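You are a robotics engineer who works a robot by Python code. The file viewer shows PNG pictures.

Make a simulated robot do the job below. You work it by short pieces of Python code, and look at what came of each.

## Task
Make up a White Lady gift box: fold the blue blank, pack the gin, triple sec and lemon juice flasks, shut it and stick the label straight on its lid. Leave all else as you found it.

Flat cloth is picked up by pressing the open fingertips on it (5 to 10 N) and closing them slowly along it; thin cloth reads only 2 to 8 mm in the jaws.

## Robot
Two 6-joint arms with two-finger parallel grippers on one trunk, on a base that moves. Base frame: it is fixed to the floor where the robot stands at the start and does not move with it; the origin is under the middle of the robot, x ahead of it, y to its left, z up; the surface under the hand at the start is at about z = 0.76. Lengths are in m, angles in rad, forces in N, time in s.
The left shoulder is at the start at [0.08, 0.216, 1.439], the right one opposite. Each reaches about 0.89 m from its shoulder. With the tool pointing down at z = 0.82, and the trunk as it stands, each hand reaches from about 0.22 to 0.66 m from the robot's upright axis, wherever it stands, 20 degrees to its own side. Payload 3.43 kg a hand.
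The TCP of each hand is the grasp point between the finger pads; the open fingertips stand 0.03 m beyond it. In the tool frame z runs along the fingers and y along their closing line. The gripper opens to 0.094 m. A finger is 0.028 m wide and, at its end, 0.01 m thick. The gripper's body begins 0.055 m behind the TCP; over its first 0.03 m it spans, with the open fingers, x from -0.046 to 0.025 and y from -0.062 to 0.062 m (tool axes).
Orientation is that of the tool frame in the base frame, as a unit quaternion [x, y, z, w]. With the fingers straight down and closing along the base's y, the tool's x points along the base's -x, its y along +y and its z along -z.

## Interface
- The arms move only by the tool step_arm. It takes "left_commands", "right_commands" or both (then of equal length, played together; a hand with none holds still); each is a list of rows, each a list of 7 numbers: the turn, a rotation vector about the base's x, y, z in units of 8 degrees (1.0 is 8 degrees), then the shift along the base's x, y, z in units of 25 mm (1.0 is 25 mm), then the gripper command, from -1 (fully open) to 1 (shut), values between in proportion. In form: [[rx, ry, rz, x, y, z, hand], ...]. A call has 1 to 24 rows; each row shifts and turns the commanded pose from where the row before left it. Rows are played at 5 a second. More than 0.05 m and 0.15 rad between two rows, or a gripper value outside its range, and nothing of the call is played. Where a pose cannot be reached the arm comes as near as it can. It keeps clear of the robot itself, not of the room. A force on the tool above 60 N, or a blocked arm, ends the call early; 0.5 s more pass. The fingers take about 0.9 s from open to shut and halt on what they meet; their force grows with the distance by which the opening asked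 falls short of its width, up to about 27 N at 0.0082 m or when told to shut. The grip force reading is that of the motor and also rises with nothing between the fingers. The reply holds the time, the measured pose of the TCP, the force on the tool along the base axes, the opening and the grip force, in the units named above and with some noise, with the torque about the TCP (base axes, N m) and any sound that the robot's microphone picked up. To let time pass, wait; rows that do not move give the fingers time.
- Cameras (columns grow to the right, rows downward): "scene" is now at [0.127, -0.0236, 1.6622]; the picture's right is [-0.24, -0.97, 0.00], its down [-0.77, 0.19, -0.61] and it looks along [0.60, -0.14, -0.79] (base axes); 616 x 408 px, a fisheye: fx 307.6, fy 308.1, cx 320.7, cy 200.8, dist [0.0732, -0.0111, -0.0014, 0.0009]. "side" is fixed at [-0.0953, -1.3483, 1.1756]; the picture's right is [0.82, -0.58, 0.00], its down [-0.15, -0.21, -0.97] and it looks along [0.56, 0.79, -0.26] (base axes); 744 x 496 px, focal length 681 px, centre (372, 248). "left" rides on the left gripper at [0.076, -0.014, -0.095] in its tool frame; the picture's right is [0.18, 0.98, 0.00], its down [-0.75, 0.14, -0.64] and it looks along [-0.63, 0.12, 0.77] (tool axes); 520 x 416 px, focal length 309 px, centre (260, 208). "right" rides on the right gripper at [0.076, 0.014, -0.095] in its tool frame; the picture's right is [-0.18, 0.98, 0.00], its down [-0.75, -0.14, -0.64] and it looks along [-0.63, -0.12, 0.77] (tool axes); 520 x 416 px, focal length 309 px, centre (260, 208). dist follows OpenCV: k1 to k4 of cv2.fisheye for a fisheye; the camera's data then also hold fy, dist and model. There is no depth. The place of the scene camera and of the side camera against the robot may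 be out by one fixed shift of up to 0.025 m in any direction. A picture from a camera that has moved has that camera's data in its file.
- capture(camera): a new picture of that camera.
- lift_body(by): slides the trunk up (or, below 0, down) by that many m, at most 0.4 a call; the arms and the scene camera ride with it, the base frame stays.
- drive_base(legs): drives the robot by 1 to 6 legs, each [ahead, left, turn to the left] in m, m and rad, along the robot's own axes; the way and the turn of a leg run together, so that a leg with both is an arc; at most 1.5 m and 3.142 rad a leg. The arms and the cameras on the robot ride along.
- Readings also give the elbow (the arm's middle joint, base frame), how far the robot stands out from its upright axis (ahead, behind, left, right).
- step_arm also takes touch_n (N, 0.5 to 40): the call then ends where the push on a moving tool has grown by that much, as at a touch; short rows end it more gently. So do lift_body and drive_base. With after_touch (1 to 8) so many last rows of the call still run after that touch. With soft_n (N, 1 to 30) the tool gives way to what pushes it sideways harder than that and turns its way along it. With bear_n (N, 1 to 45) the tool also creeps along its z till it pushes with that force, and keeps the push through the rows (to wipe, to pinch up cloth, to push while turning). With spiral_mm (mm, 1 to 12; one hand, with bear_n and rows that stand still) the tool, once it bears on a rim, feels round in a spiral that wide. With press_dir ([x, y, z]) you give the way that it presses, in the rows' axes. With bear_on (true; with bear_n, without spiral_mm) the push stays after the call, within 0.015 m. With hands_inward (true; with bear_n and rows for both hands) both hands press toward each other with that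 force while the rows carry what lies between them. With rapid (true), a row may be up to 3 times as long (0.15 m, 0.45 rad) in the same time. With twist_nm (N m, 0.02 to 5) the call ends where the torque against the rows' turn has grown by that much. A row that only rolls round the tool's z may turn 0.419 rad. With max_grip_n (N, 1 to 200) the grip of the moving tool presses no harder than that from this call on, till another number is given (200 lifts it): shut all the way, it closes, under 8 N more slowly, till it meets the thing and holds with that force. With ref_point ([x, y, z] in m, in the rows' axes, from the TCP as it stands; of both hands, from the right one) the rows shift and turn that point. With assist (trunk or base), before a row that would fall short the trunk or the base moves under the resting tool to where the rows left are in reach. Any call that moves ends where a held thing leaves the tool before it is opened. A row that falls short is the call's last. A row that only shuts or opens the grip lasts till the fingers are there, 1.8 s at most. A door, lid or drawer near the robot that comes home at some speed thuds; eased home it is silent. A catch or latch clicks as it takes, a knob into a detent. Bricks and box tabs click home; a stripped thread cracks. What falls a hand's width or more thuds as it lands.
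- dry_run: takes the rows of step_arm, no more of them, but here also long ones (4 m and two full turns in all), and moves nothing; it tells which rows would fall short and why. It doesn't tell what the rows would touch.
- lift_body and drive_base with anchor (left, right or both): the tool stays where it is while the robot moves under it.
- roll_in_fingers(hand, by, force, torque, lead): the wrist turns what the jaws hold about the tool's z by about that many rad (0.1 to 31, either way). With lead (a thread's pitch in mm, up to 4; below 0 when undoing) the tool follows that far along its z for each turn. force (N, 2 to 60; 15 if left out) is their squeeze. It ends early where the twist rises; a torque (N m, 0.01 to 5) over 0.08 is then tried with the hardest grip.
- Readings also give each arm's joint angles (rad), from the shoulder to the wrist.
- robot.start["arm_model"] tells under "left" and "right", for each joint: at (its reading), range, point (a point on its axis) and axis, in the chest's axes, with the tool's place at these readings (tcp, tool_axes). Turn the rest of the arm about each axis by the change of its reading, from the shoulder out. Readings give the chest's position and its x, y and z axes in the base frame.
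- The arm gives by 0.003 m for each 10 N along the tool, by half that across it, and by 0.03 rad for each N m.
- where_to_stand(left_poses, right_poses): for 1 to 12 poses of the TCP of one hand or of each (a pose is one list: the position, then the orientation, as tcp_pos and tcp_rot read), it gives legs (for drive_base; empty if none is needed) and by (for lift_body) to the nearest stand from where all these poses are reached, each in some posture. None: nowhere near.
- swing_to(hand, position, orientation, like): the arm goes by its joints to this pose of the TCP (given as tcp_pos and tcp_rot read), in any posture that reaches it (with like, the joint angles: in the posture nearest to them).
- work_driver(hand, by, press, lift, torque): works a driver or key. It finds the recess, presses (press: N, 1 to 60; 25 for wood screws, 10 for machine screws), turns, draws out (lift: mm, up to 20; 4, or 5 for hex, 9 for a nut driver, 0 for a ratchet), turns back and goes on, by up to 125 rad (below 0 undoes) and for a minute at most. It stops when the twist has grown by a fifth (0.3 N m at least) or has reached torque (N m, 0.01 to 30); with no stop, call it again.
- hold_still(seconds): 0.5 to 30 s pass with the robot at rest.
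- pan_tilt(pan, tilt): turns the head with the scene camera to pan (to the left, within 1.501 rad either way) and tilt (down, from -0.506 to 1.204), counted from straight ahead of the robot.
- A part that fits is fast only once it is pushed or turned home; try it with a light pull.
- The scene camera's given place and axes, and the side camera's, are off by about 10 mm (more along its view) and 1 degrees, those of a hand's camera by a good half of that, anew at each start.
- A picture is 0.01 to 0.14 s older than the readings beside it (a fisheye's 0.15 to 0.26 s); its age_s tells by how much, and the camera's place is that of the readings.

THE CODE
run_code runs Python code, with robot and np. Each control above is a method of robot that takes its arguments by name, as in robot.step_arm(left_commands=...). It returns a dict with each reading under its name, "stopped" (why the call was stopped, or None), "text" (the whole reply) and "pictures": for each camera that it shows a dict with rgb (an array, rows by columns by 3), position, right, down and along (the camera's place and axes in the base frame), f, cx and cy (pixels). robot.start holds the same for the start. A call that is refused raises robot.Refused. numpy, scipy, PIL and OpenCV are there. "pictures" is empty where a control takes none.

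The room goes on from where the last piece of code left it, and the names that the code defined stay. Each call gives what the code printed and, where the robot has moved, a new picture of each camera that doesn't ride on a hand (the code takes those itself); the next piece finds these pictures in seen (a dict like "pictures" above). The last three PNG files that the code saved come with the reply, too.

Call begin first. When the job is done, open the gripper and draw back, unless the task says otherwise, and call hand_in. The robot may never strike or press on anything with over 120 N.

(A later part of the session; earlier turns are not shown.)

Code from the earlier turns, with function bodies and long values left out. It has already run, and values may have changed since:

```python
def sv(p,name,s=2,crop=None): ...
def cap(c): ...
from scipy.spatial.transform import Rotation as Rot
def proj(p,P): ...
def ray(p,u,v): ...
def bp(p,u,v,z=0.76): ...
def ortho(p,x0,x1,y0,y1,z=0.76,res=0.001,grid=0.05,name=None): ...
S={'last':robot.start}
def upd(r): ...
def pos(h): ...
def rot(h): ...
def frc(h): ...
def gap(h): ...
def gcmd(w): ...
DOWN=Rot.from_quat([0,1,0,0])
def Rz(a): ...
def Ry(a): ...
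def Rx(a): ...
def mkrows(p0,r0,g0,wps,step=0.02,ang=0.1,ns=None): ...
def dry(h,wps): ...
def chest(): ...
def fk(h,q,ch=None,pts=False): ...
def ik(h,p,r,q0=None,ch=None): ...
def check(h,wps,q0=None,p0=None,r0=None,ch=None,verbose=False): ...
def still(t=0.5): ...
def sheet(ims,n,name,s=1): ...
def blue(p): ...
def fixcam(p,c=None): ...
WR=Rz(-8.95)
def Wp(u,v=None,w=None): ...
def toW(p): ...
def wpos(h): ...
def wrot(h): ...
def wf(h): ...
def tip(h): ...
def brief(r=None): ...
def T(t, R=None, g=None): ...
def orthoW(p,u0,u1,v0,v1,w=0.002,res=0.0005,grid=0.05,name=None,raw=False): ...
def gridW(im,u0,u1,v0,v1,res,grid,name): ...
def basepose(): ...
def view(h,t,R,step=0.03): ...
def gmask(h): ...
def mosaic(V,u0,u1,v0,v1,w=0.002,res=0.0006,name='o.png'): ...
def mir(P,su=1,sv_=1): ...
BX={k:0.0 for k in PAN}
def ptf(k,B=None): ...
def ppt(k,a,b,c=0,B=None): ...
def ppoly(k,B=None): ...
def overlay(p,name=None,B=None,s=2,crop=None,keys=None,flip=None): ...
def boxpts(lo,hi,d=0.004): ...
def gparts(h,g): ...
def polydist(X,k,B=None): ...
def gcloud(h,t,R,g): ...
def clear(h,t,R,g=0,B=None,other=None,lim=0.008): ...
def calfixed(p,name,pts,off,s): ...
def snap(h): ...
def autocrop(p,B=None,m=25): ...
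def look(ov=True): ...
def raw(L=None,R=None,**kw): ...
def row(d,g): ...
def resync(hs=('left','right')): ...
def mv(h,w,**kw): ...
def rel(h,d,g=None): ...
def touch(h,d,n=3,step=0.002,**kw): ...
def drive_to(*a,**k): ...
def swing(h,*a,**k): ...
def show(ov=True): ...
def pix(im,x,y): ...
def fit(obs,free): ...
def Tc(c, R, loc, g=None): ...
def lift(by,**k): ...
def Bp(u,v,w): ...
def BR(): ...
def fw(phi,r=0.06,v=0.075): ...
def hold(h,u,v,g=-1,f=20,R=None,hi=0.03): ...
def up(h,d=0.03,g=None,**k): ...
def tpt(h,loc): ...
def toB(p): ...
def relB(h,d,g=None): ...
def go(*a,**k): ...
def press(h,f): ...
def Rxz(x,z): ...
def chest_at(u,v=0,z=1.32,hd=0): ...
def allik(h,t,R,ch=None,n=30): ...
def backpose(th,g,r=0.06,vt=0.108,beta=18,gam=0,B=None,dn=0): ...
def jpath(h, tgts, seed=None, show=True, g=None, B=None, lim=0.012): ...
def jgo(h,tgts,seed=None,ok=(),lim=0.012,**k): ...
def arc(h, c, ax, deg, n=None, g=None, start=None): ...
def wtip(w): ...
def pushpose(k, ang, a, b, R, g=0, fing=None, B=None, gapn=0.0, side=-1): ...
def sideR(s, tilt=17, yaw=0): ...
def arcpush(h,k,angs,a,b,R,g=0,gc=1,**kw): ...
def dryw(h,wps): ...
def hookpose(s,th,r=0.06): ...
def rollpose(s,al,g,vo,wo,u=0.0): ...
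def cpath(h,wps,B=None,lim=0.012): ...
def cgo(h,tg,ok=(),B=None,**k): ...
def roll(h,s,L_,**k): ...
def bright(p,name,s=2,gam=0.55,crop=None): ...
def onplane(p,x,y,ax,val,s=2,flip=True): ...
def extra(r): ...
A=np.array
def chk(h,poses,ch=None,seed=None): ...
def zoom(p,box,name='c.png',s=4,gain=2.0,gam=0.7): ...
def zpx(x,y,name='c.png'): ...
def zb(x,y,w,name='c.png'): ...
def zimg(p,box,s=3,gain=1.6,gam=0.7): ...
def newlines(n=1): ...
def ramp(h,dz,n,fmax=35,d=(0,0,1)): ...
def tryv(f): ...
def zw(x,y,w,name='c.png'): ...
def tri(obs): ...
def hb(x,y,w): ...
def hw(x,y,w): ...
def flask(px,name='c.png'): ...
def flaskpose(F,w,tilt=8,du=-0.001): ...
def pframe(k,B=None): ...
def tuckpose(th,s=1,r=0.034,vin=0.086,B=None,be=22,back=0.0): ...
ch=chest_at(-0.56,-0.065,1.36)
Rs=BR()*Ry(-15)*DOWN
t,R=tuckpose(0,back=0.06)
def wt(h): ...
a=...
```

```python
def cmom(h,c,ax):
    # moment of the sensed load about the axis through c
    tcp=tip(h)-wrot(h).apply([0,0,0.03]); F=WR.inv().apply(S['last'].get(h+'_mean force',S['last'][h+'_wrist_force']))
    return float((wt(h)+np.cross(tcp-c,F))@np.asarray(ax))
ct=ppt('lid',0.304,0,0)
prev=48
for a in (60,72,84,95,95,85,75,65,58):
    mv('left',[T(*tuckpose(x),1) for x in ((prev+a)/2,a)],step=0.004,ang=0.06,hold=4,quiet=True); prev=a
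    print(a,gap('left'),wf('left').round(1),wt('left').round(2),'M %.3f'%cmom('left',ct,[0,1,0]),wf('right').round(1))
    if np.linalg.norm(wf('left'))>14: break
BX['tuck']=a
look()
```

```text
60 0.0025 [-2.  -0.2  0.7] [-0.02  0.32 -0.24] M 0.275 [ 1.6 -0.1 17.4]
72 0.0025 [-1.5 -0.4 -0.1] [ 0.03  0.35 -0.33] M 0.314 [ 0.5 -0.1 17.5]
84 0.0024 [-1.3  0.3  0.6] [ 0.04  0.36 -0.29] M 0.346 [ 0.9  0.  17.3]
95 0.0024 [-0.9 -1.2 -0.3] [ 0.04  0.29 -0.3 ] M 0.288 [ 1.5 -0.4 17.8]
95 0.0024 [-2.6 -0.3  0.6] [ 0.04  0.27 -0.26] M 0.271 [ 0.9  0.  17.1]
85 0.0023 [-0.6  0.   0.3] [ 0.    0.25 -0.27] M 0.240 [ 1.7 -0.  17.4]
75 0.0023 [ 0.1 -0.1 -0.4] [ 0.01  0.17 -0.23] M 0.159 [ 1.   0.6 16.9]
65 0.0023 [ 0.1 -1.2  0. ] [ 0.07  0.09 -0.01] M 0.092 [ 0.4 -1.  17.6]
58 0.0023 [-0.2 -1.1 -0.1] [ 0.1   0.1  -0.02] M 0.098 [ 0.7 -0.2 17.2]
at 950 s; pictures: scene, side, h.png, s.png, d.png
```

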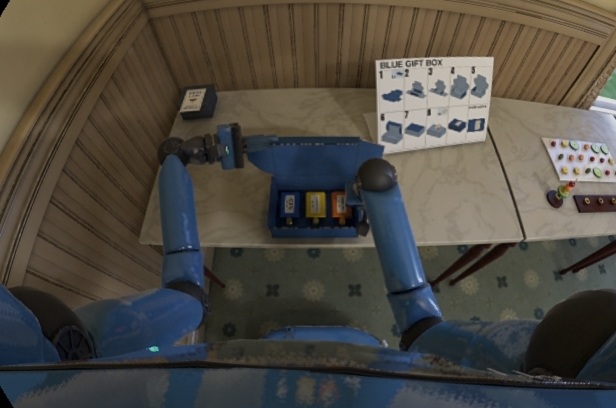

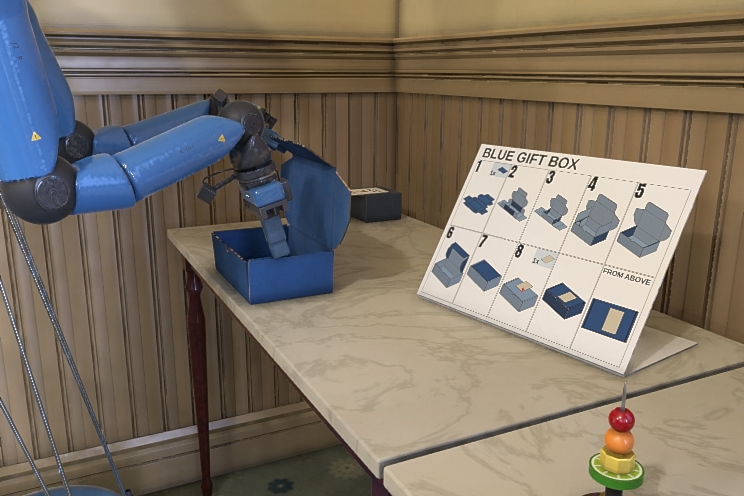

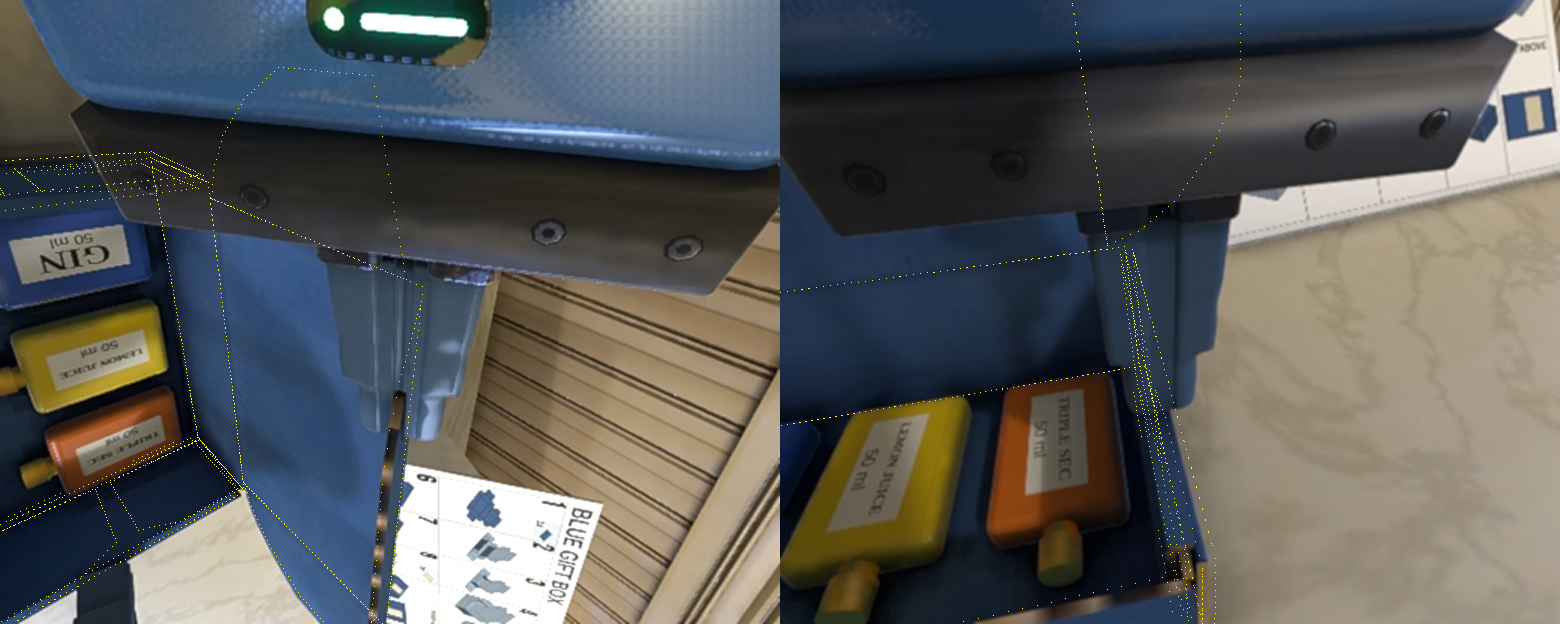

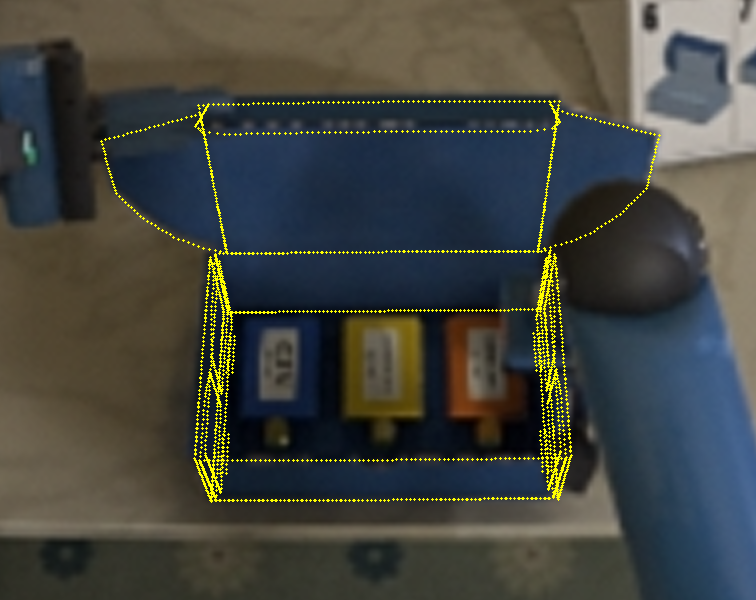

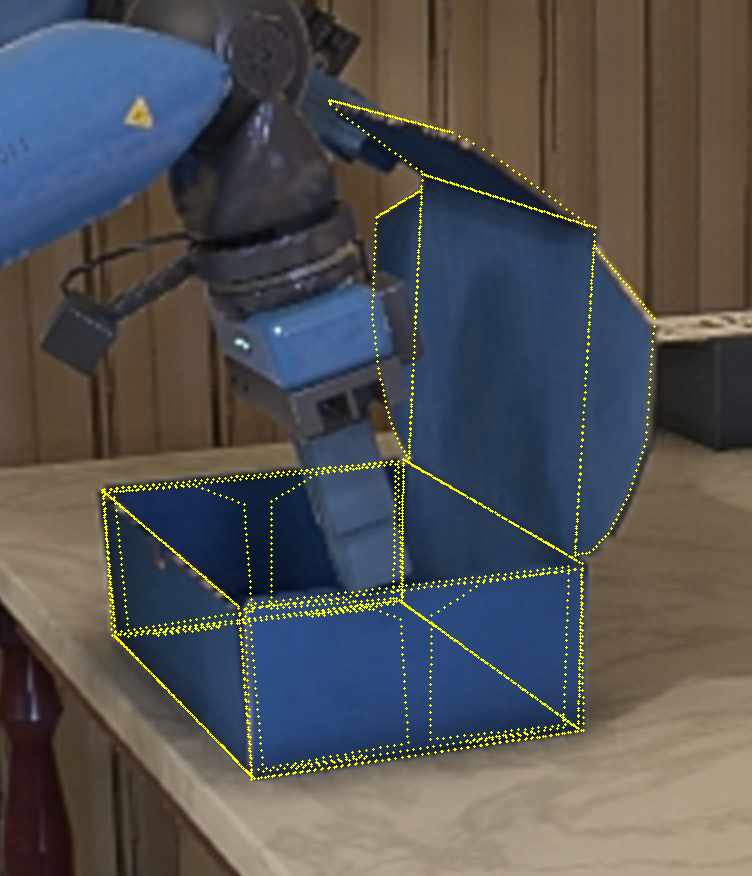

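```python
mv('left',[T(*tuckpose(x),1) for x in (55,52)],step=0.004,ang=0.06,hold=2,quiet=True)
mv('left',T(*tuckpose(52),gcmd(0.03)),hold=5,quiet=True)
BX['tuck']=52
print('offset',wt('left'),wf('left'))
mv('left',T(*tuckpose(52,back=0.06),gcmd(0.03)),step=0.012,hold=2,quiet=True,max_grip_n=200)
def flappose(s,fl,lid=None,d=0.046,sl=0.105,be=42,back=0.0,cam=1):
    k='flL' if s>0 else 'flR'; B=dict(BX,**{k:fl})
    if lid is not None: B['lid']=lid
    Rm,t=ptf(k,B); b=np.radians(be); z=A([-np.sin(b),-s*np.cos(b),0]); x=cam*A([-np.cos(b),s*np.sin(b),0])
    return Rm@(A([0.154+sl,s*(0.11+d),0])-back*z)+t, Rot.from_matrix(Rm)*Rxz(x,z)
L0=BX['lid']
SEQ=[(0,L0),(30,L0),(60,L0),(91,L0),(91,15),(91,30),(91,45),(91,50)]
for c in (chest_at(-0.56,-0.065,1.36),chest_at(-0.64,-0.065,1.30),chest_at(-0.70,-0.065,1.27)):
  for cam in (1,-1):
    print('cam',cam)
    q0=allik('left',*flappose(1,0,cam=cam),c,n=8); print([q.round(2) for q in q0])
    if q0: chk('left',[flappose(1,a,l,cam=cam) for a,l in SEQ],c,seed=sorted(q0,key=lambda q:abs(q[4])+abs(q[6])*0.1)[0])
for cam in (1,-1): print([clear('left',*flappose(1,a,l,cam=cam),0.004,dict(BX,flL=a,flR=a,lid=l),lim=0.018) for a,l in SEQ])
look()
```

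```text
offset [-0.0234 -0.0442  0.01  ] [-0.707  -0.0101  0.2   ]
cam 1
[array([ 0.22,  0.55,  0.  ,  1.22, -2.28,  1.91,  1.65]), array([ 0.22,  0.55,  0.  ,  1.22,  0.86, -1.91, -1.5 ])]
[0.038 0.092 0.184] [ 0.22  0.55  0.    1.22  0.86 -1.91 -1.5 ] 0.0000 wrist v 0.267
[0.015 0.085 0.185] [ 0.2   0.24  0.    1.74  0.77 -1.67 -1.  ] 0.0000 wrist v 0.236
[-0.002  0.068  0.187] [ 0.01  0.01  0.    2.05  0.39 -1.38 -0.45] 0.0000 wrist v 0.154
[-0.008  0.045  0.187] [-0.34 -0.01  0.    2.08 -0.26 -1.35  0.33] 0.0000 wrist v 0.040
[-0.038  0.044  0.171] [-0.44 -0.25  0.    2.08 -0.53 -0.88  0.6 ] 0.0000 wrist v 0.039
[-0.06   0.044  0.15 ] [-0.53 -0.36  0.    1.92 -1.14 -0.59  1.22] 0.0000 wrist v 0.039
[-0.075  0.044  0.124] [-0.58 -0.35  0.    1.63 -1.99 -0.67  2.09] 0.0000 wrist v 0.039
[-0.079  0.044  0.115] [-0.59 -0.32  0.    1.5  -2.19 -0.77  2.29] 0.0000 wrist v 0.039
cam -1
[array([ 0.22,  0.55,  0.  ,  1.22, -2.28,  1.91, -1.5 ]), array([ 0.22,  0.55,  0.  ,  1.22,  0.86, -1.91,  1.65])]
[0.038 0.092 0.184] [ 0.22  0.55  0.    1.22  0.86 -1.91  1.65] 0.0000 wrist v 0.267
[0.015 0.085 0.185] [ 0.2   0.24  0.    1.74  0.77 -1.67  2.14] 0.0000 wrist v 0.236
[-0.002  0.068  0.187] [ 0.01  0.01  0.    2.05  0.39 -1.38  2.7 ] 0.0000 wrist v 0.154
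[-0.008  0.045  0.187] [-0.13 -0.05  0.    2.1   0.1  -1.26  3.  ] 0.0667 wrist v 0.040
[-0.038  0.044  0.171] [-0.14 -0.31  0.    2.09  0.16 -0.69  3.  ] 0.0601 wrist v 0.039
[-0.06   0.044  0.15 ] [-0.2  -0.41  0.    1.92  0.18 -0.16  3.  ] 0.0541 wrist v 0.039
[-0.075  0.044  0.124] [-0.58 -0.35  0.    1.63  1.15  0.67  2.09] 0.0000 wrist v 0.039
[-0.079  0.044  0.115] [-0.59 -0.32  0.    1.5   0.96  0.77  2.29] 0.0000 wrist v 0.039
cam 1
[array([ 0.19,  0.86,  0.  ,  0.85, -2.29,  1.85,  1.61]), array([ 0.19,  0.86,  0.  ,  0.85,  0.85, -1.85, -1.53])]
[0.038 0.092 0.184] [ 0.19  0.86  0.    0.85  0.85 -1.85 -1.53] 0.0000 wrist v 0.267
[0.015 0.085 0.185] [ 0.17  0.5   0.    1.54  0.76 -1.69 -0.94] 0.0000 wrist v 0.236
[-0.002  0.068  0.187] [ 0.01  0.28  0.    1.9   0.38 -1.5  -0.4 ] 0.0000 wrist v 0.154
[-0.008  0.045  0.187] [-0.28  0.26  0.    1.95 -0.21 -1.47  0.24] 0.0000 wrist v 0.040
[-0.038  0.044  0.171] [-0.34 -0.01  0.    2.04 -0.37 -1.03  0.39] 0.0000 wrist v 0.039
[-0.06   0.044  0.15 ] [-0.39 -0.17  0.    1.95 -0.74 -0.61  0.76] 0.0000 wrist v 0.039
[-0.075  0.044  0.124] [-0.42 -0.21  0.    1.72 -1.75 -0.45  1.77] 0.0000 wrist v 0.039
[-0.079  0.044  0.115] [-0.42 -0.2   0.    1.61 -2.09 -0.52  2.12] 0.0000 wrist v 0.039
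cam -1
[array([ 0.19,  0.86,  0.  ,  0.85, -2.29,  1.85, -1.53]), array([ 0.19,  0.86,  0.  ,  0.85,  0.85, -1.85,  1.61])]
[0.038 0.092 0.184] [ 0.19  0.86  0.    0.85  0.85 -1.85  1.61] 0.0000 wrist v 0.267
[0.015 0.085 0.185] [ 0.17  0.5   0.    1.54  0.76 -1.69  2.2 ] 0.0000 wrist v 0.236
[-0.002  0.068  0.187] [ 0.01  0.28  0.    1.9   0.38 -1.5   2.74] 0.0000 wrist v 0.154
[-0.008  0.045  0.187] [-0.15  0.24  0.    1.97  0.02 -1.43  3.  ] 0.0639 wrist v 0.040
[-0.038  0.044  0.171] [-0.14 -0.05  0.    2.05  0.11 -0.91  3.  ] 0.0592 wrist v 0.039
[-0.06   0.044  0.15 ] [-0.16 -0.2   0.    1.95  0.15 -0.39  3.  ] 0.0523 wrist v 0.039
[-0.075  0.044  0.124] [-0.42 -0.21  0.    1.72  1.39  0.45  1.77] 0.0000 wrist v 0.039
[-0.079  0.044  0.115] [-0.42 -0.2   0.    1.61  1.05  0.52  2.12] 0.0000 wrist v 0.039
cam 1
[]
cam -1
[]
[['f+-flL 2', 'f--flL 2'], ['f+-flL 2', 'f--flL 2'], ['f+-flL 2', 'f--flL 2'], ['f+-flL 2', 'f--flL 2'], ['f+-flL 2', 'f--flL 2'], ['f+-flL 2', 'f--flL 2'], ['f+-flL 2', 'f--flL 2'], ['f+-front 18', 'f+-flL 2', 'f--front 18', 'f--flL 2']]
[['f+-flL 2', 'f--flL 2'], ['f+-flL 2', 'f--flL 2'], ['f+-flL 2', 'f--flL 2'], ['f+-flL 2', 'f--flL 2'], ['f+-flL 2', 'f--flL 2'], ['f+-flL 2', 'f--flL 2'], ['f+-flL 2', 'f--flL 2'], ['f+-front 18', 'f+-flL 2', 'f--front 18', 'f--flL 2']]
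at 954 s; pictures: scene, side, h.png, s.png, d.png
```

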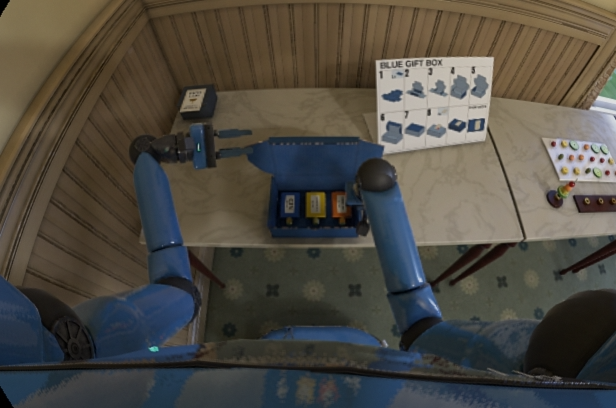

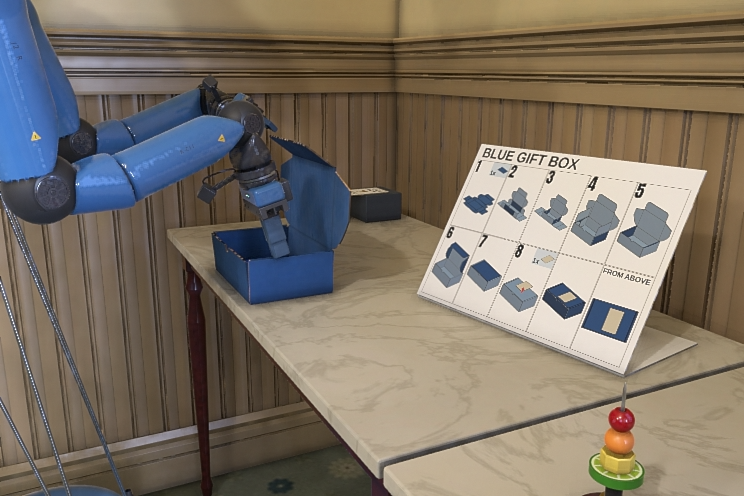

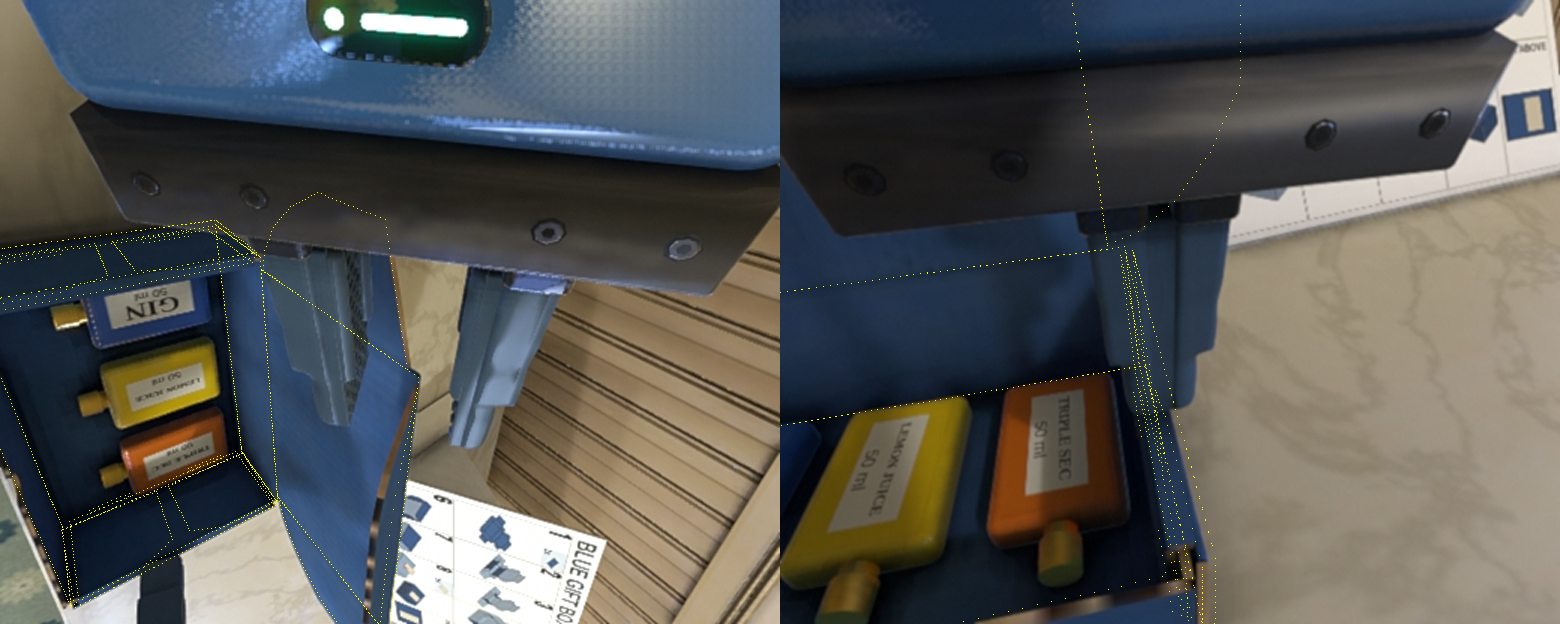

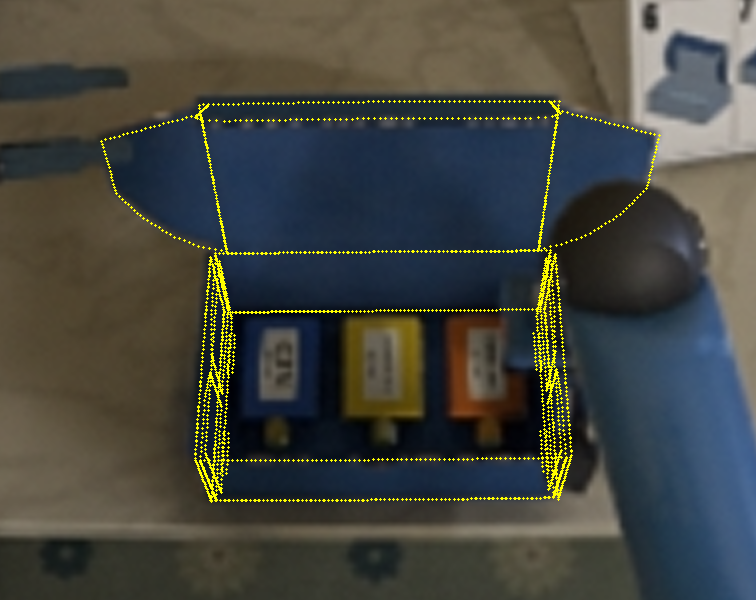

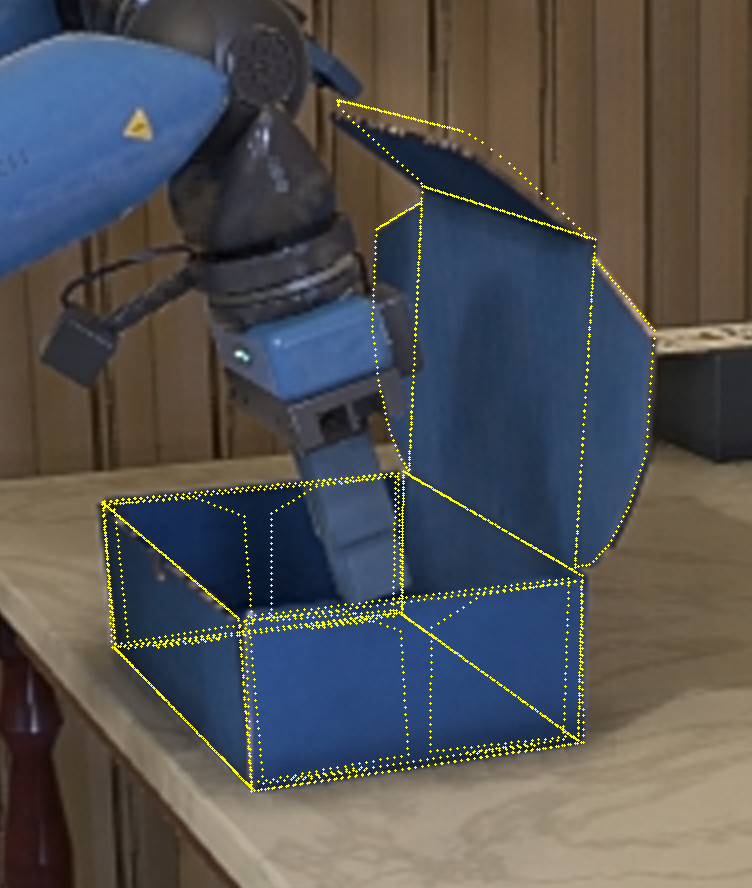

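```python
BX['tuck']=58
SEQ=[(0,L0),(30,L0),(60,L0),(91,L0),(91,15),(91,30),(91,40),(91,47)]
for c,be in ((chest_at(-0.63,-0.065,1.31),48),(chest_at(-0.64,-0.065,1.27),48),(chest_at(-0.62,-0.065,1.33),50)):
    print('---',be)
    chk('left',[flappose(1,0,be=be,back=0.05)]+[flappose(1,a,l,be=be) for a,l in SEQ],c,seed=A([0.2,0.8,0,0.9,0.85,-1.85,-1.5]))
print([clear('left',*flappose(1,a,l,be=48),0.004,dict(BX,flL=a,flR=a,lid=l),lim=0.022) for a,l in SEQ])
chk('right',[flappose(-1,0,be=48,back=0.05)]+[flappose(-1,a,l,be=48) for a,l in SEQ],chest_at(-0.63,-0.065,1.31),seed=A([0.2,0.8,0,0.9,-0.85,-1.85,1.5]))
```

```text
--- 48
[0.04  0.125 0.221] [ 0.22  0.87  0.    0.98  0.77 -1.97 -1.48] 0.0000 wrist v 0.283
[0.038 0.092 0.184] [ 0.16  0.82  0.    0.96  0.76 -1.88 -1.49] 0.0000 wrist v 0.249
[0.015 0.085 0.185] [ 0.14  0.5   0.    1.56  0.67 -1.75 -0.92] 0.0000 wrist v 0.221
[-0.002  0.068  0.187] [-0.01  0.31  0.    1.88  0.33 -1.6  -0.38] 0.0000 wrist v 0.146
[-0.008  0.045  0.187] [-0.27  0.28  0.    1.93 -0.18 -1.58  0.24] 0.0000 wrist v 0.040
[-0.038  0.044  0.171] [-0.33  0.01  0.    2.05 -0.32 -1.15  0.35] 0.0000 wrist v 0.040
[-0.06   0.044  0.15 ] [-0.39 -0.17  0.    1.99 -0.6  -0.73  0.63] 0.0000 wrist v 0.039
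[-0.071  0.044  0.133] [-0.42 -0.23  0.    1.87 -1.06 -0.51  1.1 ] 0.0000 wrist v 0.039
[-0.077  0.044  0.121] [-0.44 -0.24  0.    1.75 -1.58 -0.46  1.62] 0.0000 wrist v 0.039
--- 48
[0.04  0.125 0.221] [ 0.21  0.94  0.    0.97  0.79 -2.01 -1.43] 0.0000 wrist v 0.283
[0.038 0.092 0.184] [ 0.16  0.87  0.    0.97  0.77 -1.93 -1.44] 0.0000 wrist v 0.249
[0.015 0.085 0.185] [ 0.14  0.57  0.    1.57  0.68 -1.82 -0.87] 0.0000 wrist v 0.221
[-0.002  0.068  0.187] [-0.01  0.39  0.    1.9   0.33 -1.69 -0.35] 0.0000 wrist v 0.146
[-0.008  0.045  0.187] [-0.26  0.37  0.    1.95 -0.18 -1.68  0.21] 0.0000 wrist v 0.040
[-0.038  0.044  0.171] [-0.32  0.08  0.    2.1  -0.3  -1.27  0.3 ] 0.0000 wrist v 0.040
[-0.06   0.044  0.15 ] [-0.38 -0.12  0.    2.08 -0.52 -0.83  0.52] 0.0000 wrist v 0.039
[-0.071  0.044  0.133] [-0.41 -0.2   0.    1.97 -0.87 -0.57  0.87] 0.0000 wrist v 0.039
[-0.077  0.044  0.121] [-0.42 -0.23  0.    1.87 -1.31 -0.46  1.32] 0.0000 wrist v 0.039
--- 50
[0.04  0.124 0.222] [ 0.21  0.82  0.    1.03  0.74 -1.97 -1.49] 0.0000 wrist v 0.275
[0.038 0.092 0.184] [ 0.16  0.77  0.    1.    0.72 -1.88 -1.5 ] 0.0000 wrist v 0.243
[0.015 0.085 0.185] [ 0.13  0.46  0.    1.57  0.64 -1.75 -0.94] 0.0000 wrist v 0.216
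[-0.002  0.068  0.187] [-0.02  0.28  0.    1.88  0.31 -1.59 -0.38] 0.0000 wrist v 0.143
[-0.008  0.045  0.187] [-0.27  0.26  0.    1.92 -0.17 -1.57  0.24] 0.0000 wrist v 0.041
[-0.038  0.044  0.171] [-0.34 -0.02  0.    2.04 -0.32 -1.15  0.36] 0.0000 wrist v 0.040
[-0.06   0.044  0.15 ] [-0.4  -0.19  0.    1.98 -0.61 -0.73  0.66] 0.0000 wrist v 0.039
[-0.071  0.044  0.133] [-0.44 -0.25  0.    1.85 -1.07 -0.51  1.13] 0.0000 wrist v 0.039
[-0.077  0.044  0.121] [-0.45 -0.26  0.    1.73 -1.58 -0.47  1.64] 0.0000 wrist v 0.039
[['f+-flL 2', 'f--flL 2'], ['f+-flL 2', 'f--flL 2'], ['f+-flL 2', 'f--flL 2'], ['f+-flL 2', 'f--flL 2', 'body-tuck 20'], ['f+-flL 2', 'f--flL 2', 'body-tuck 20'], ['f+-flL 2', 'f--flL 2', 'body-tuck 20'], ['f+-flL 2', 'f--flL 2', 'body-tuck 20'], ['f+-flL 2', 'f--flL 2', 'body-tuck 20']]
[ 0.044 -0.254  0.221] [ 0.36  1.09  0.    0.03  1.12 -1.52  3.  ] 0.2674 wrist v -0.411
[ 0.041 -0.22   0.184] [ 0.3   1.    0.    0.03  1.28 -1.39  3.  ] 0.2597 wrist v -0.377
[ 0.018 -0.214  0.185] [ 0.1   0.79  0.    0.03  2.21 -0.92  3.  ] 0.2800 wrist v -0.351
[ 0.001 -0.198  0.187] [-0.23  1.29  0.    0.03  2.86  1.3   3.  ] 0.2022 wrist v -0.277
[-0.006 -0.174  0.187] [-0.25  1.31  0.    0.03  2.86  1.36  3.  ] 0.2114 wrist v -0.172
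[-0.036 -0.174  0.171] [-0.25  1.24  0.    0.03  2.86  1.18  3.  ] 0.2683 wrist v -0.173
[-0.058 -0.174  0.15 ] [-0.07  0.53  0.    0.03  2.86 -1.38  3.  ] 0.2190 wrist v -0.174
[-0.069 -0.174  0.133] [-0.07  0.49  0.    0.03  2.86 -1.48  3.  ] 0.1872 wrist v -0.174
[-0.075 -0.174  0.121] [-0.07  0.47  0.    0.03  2.86 -1.53  3.  ] 0.1638 wrist v -0.174
at 954 s; pictures: none, as the robot has not moved
```

```python
SEED=A([0.2,0.8,0,0.9,0.85,-1.85,-1.5])
chk('right',[flappose(-1,0,be=48,back=0.04)]+[flappose(-1,a,l,be=48) for a,l in SEQ[::2]],chest_at(-0.63,-0.065,1.31),seed=SEED)
up('right',0.02)
cgo('right',[(A([-0.07,-0.28,0.2]),Ry(-35)*DOWN,gcmd(0.04))],step=0.02)
cgo('left',[(A([0.0,0.19,0.30]),tuckpose(52)[1],gcmd(0.04))],step=0.02)
drive_to(-0.63,-0.065,0)
lift(1.31-S['last']['chest position'][2])
print(tip('left'),tip('right'),basepose(),S['last']['left_joint angles'],S['last']['right_joint angles'])
wl=jpath('left',[(*flappose(1,0,be=48,back=0.04),gcmd(0.04))],seed=SEED); wr=jpath('right',[(*flappose(-1,0,be=48,back=0.04),gcmd(0.04))],seed=SEED)
print([wtip(w)[0].round(3).tolist() for w in wl[::4]]); print([wtip(w)[0].round(3).tolist() for w in wr[::4]])
```

```text
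[ 0.043 -0.247  0.213] [ 0.2   0.88  0.    0.93  0.76 -1.94 -1.51] 0.0000 wrist v -0.404
[ 0.041 -0.22   0.184] [ 0.16  0.84  0.    0.92  0.75 -1.88 -1.52] 0.0000 wrist v -0.377
[ 0.001 -0.198  0.187] [-0.01  0.32  0.    1.87  0.34 -1.6  -0.4 ] 0.0000 wrist v -0.277
[-0.036 -0.174  0.171] [-0.32  0.01  0.    2.05 -0.29 -1.15  0.32] 0.0000 wrist v -0.173
[-0.069 -0.174  0.133] [-0.4  -0.23  0.    1.87 -1.02 -0.47  1.06] 0.0000 wrist v -0.174
cpath right {}
cpath left {}
base [-0.627 -0.063  0.298] None
chest [-0.102, -0.123, 1.3095] None
[-0.0692  0.1895  0.2514] [-0.1406 -0.281   0.1507] (np.float64(-0.6280241345403735), np.float64(-0.0637798278048383), np.float64(0.011858395959157164)) [0.56, 0.394, 0.0, 1.543, 1.415, -1.902, 1.007] [-0.003, -0.122, 0.0, 2.323, 0.0, -1.592, 0.002]
jpath left 23 q [ 0.21  0.84  0.    1.    0.77 -1.96 -1.48] {}
jpath right 14 q [ 0.2   0.86  0.    0.97  0.77 -1.96 -1.49] {'f--flR': 1}
[[-0.064, 0.185, 0.246], [-0.039, 0.176, 0.233], [-0.016, 0.165, 0.224], [0.003, 0.153, 0.217], [0.02, 0.14, 0.213], [0.034, 0.126, 0.212]]
[[-0.121, -0.275, 0.137], [-0.052, -0.254, 0.111], [0.002, -0.244, 0.131], [0.037, -0.245, 0.192]]
at 963 s; pictures: scene, side
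```

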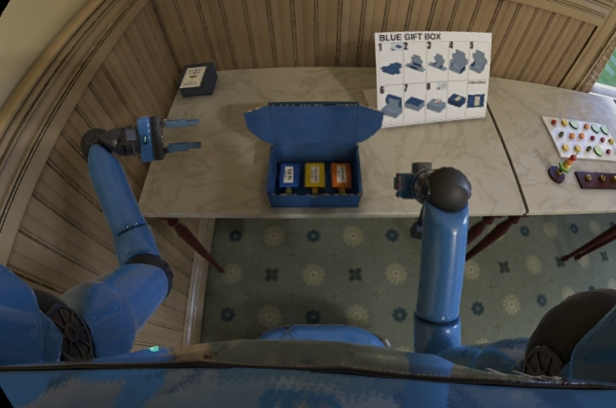

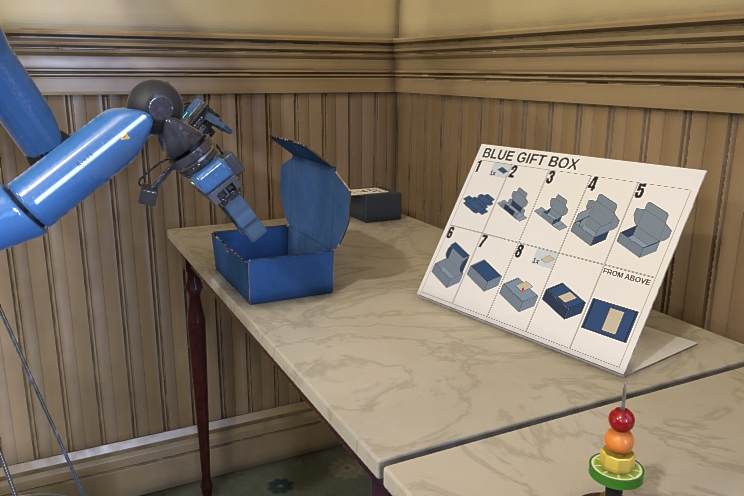

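```python
for h,s in (('left',1),('right',-1)):
    t,R=flappose(s,0,be=48,back=0.02)
    jgo(h,[(t+A([0,s*0.05,0]),R,gcmd(0.04))],seed=SEED,quiet=True)
go(L=T(*flappose(1,0,be=48,back=0.03),gcmd(0.04)),R=T(*flappose(-1,0,be=48,back=0.03),gcmd(0.04)),step=0.01,hold=3)
look()
```

```text
jpath left 24 q [ 0.27  0.87  0.    0.91  0.75 -1.95 -1.57] {}
jpath right 15 q [ 0.26  0.88  0.    0.88  0.75 -1.95 -1.59] {}
L tip [0.0372 0.1093 0.2045] z [-0.05 -0.67 -0.74] y [ 1.    0.01 -0.08] F [ 0.3 -0.2 -0.5] gap 0.0401 gf 0.1
R tip [ 0.0419 -0.2407  0.2046] z [-0.06  0.67 -0.74] y [-1.   -0.    0.07] F [-0.3 -0.9  0.3] gap 0.0398 gf 0.1
at 974 s; pictures: scene, side, h.png, s.png, d.png
```

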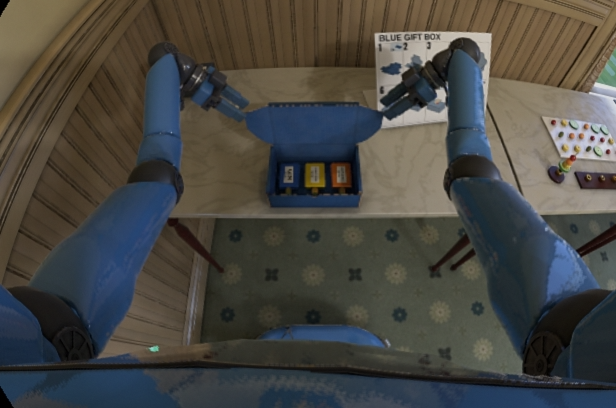

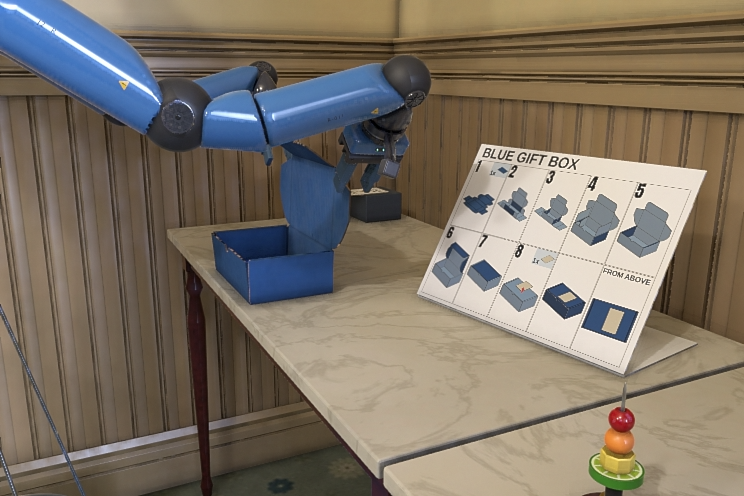

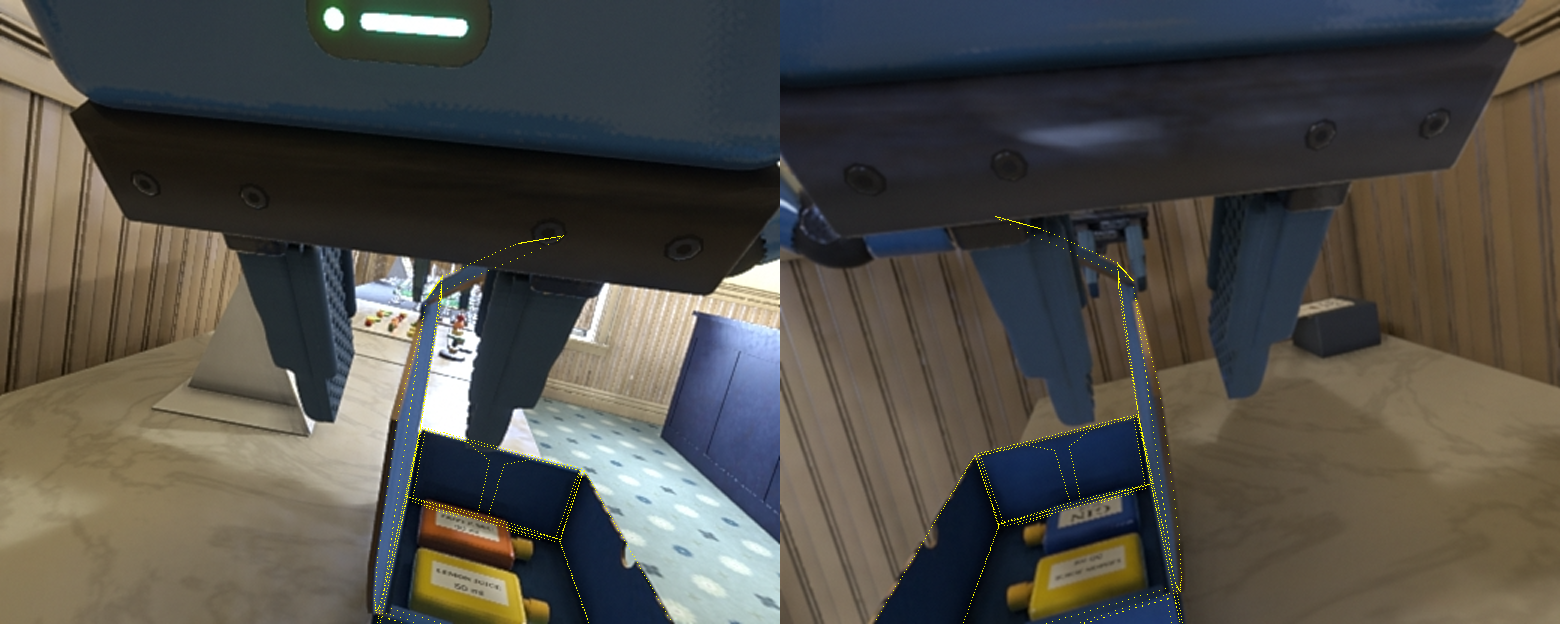

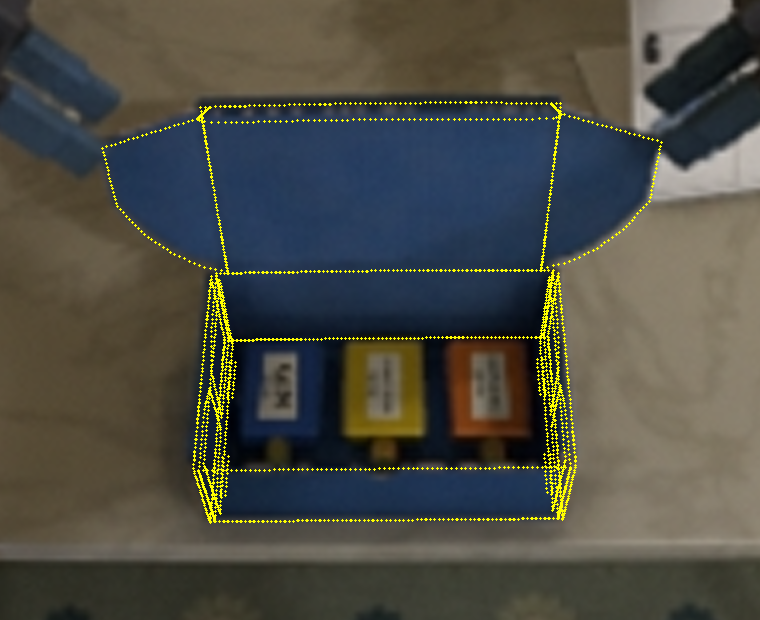

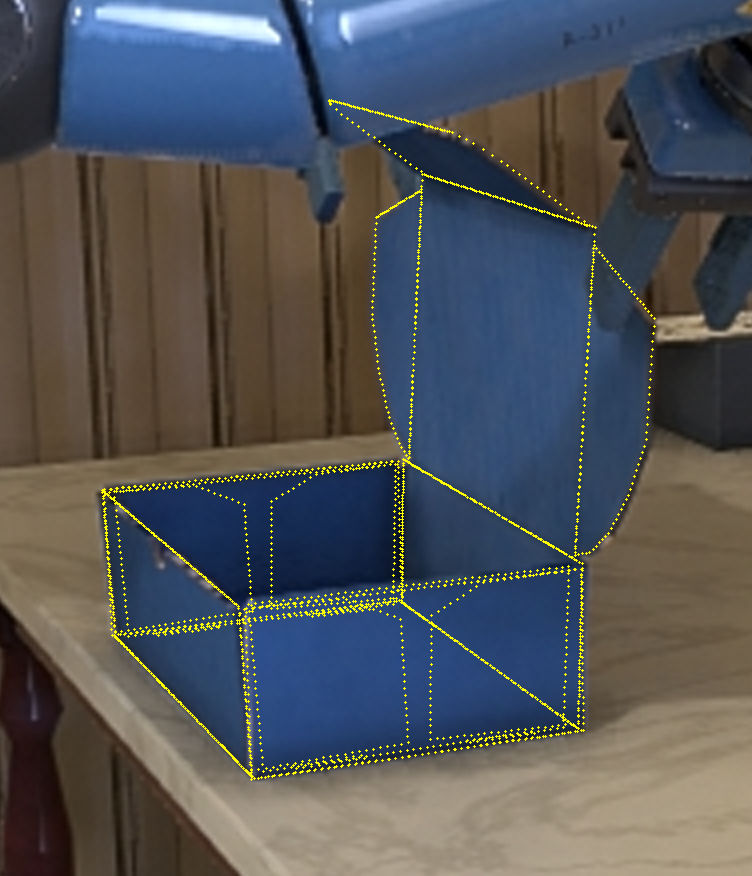

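```python
BX['lid']=L0=-2.6
FP=lambda s,a,l=None,**k: flappose(s,a,l,be=48,back=k.pop('back',0.005),**k)
def both(seq,g=1,**k):
    k.setdefault('step',0.005); k.setdefault('ang',0.06); k.setdefault('hold',2)
    return go(L=[T(*FP(1,*x),g) for x in seq],R=[T(*FP(-1,*x),g) for x in seq],quiet=True,**k)
def rep(tag=''): print(tag,gap('left'),gap('right'),'FL',wf('left').round(1),'FR',wf('right').round(1),'TL',wt('left').round(2),'TR',wt('right').round(2))
both([(0,L0)],gcmd(0.03),step=0.008); both([(0,L0)],gcmd(0.012),hold=3); both([(0,L0)],1,hold=6,max_grip_n=15); rep()
for a in (15,30,45,60):
    both([(a-7.5,L0),(a,L0)]); rep(a)
    if max(np.linalg.norm(wf('left')),np.linalg.norm(wf('right')))>14: break
BX['flL']=BX['flR']=a
look()
```

```text
0.0022 0.0023 FL [ 0.7 -2.   0.2] FR [0.5 0.8 2. ] TL [ 0.09 -0.08  0.02] TR [ 0.02 -0.13 -0.07]
15 0.0022 0.0023 FL [ 1.2 -0.2  1.7] FR [-0.1  1.4  1.4] TL [ 0.08  0.01 -0.06] TR [-0.   -0.11  0.19]
30 0.0022 0.0023 FL [ 0.9 -1.5 -0.7] FR [0.9 0.6 2.5] TL [-0.09 -0.05 -0.15] TR [-0.06 -0.05  0.1 ]
45 0.0022 0.0023 FL [-0.2 -1.3  0. ] FR [-1.4  1.   4.6] TL [ 0.06 -0.05 -0.18] TR [-0.1  -0.07  0.25]
60 0.0022 0.0023 FL [ 0.2 -1.6 -1.4] FR [-0.6  0.3  1.6] TL [ 0.01 -0.07 -0.09] TR [-0.08 -0.04  0.14]
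at 985 s; pictures: scene, side, h.png, s.png, d.png
```

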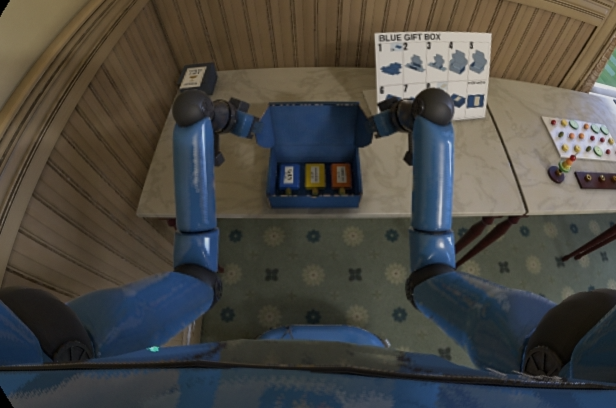

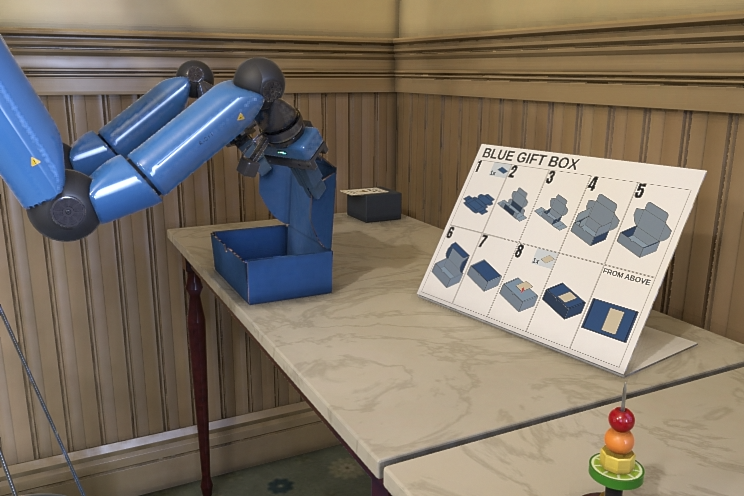

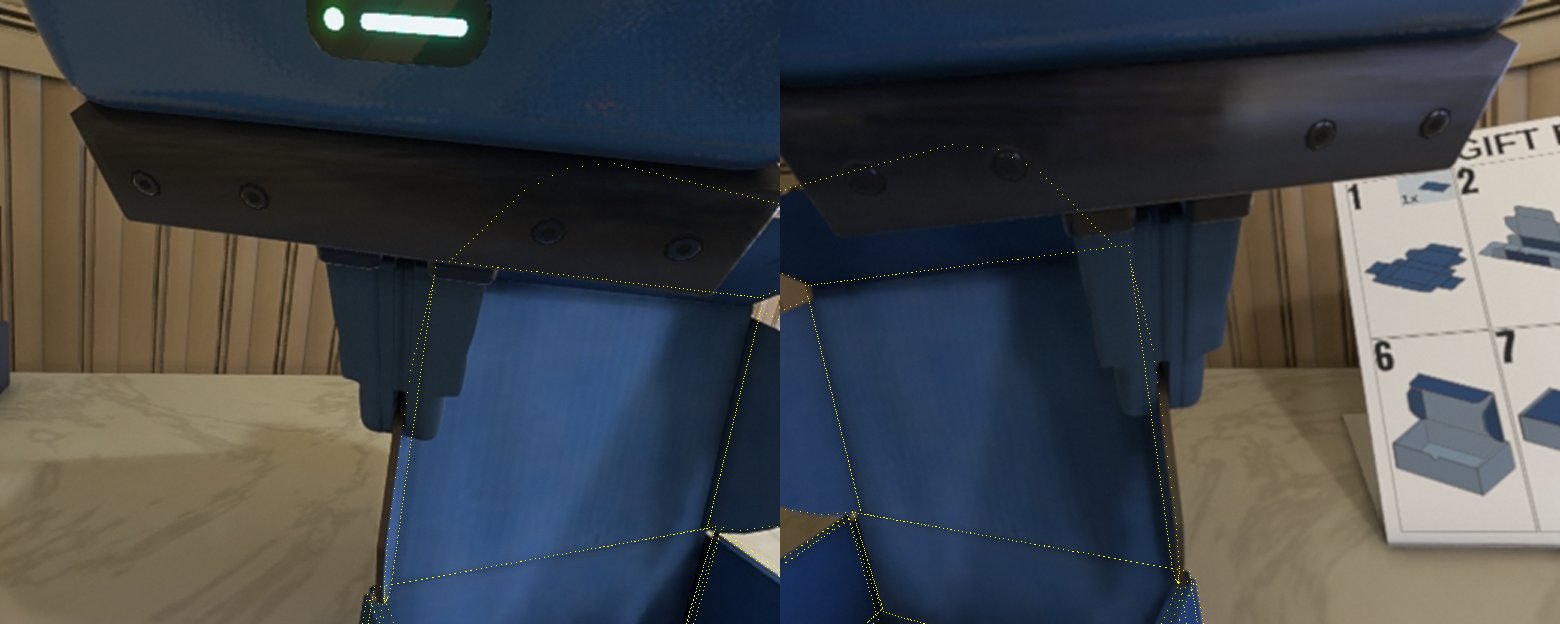

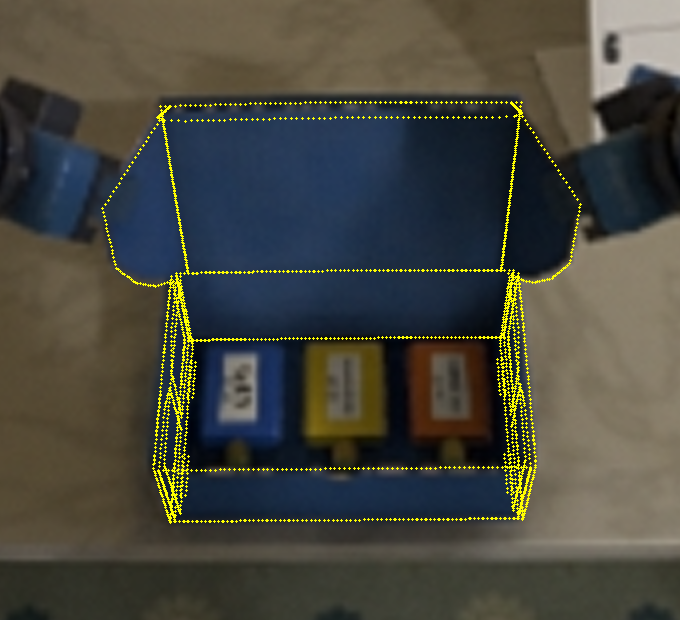

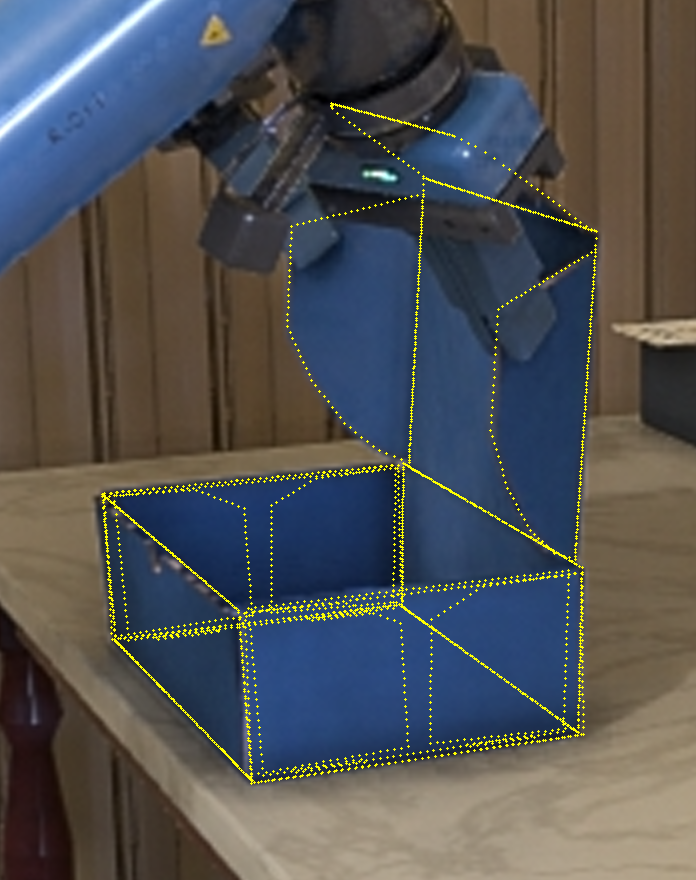

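```python
for a in (75,92):
    both([(a-8,L0),(a,L0)]); rep(a)
BX['flL']=BX['flR']=92
for l in (7,16):
    both([(92,l-4.5),(92,l)]); rep(l)
BX['lid']=l
look()
```

```text
75 0.0022 0.0023 FL [-1.  -0.9 -0.9] FR [0.9 0.3 1.4] TL [-0.03 -0.07 -0.1 ] TR [-0.05 -0.06  0.15]
92 0.0022 0.0023 FL [-0.  -1.1 -1.7] FR [-0.7  1.1  1.5] TL [ 0.04 -0.05 -0.18] TR [-0.09  0.09  0.16]
7 0.0023 0.0023 FL [-0.1 -2.5  1. ] FR [1.6 1.4 0. ] TL [ 0.04  0.02 -0.22] TR [-0.09 -0.06  0.2 ]
16 0.0022 0.0023 FL [-0.8 -1.1  0.7] FR [-1.1  0.   1.2] TL [ 0.07 -0.04 -0.16] TR [-0.13  0.05  0.11]
at 992 s; pictures: scene, side, h.png, s.png, d.png
```

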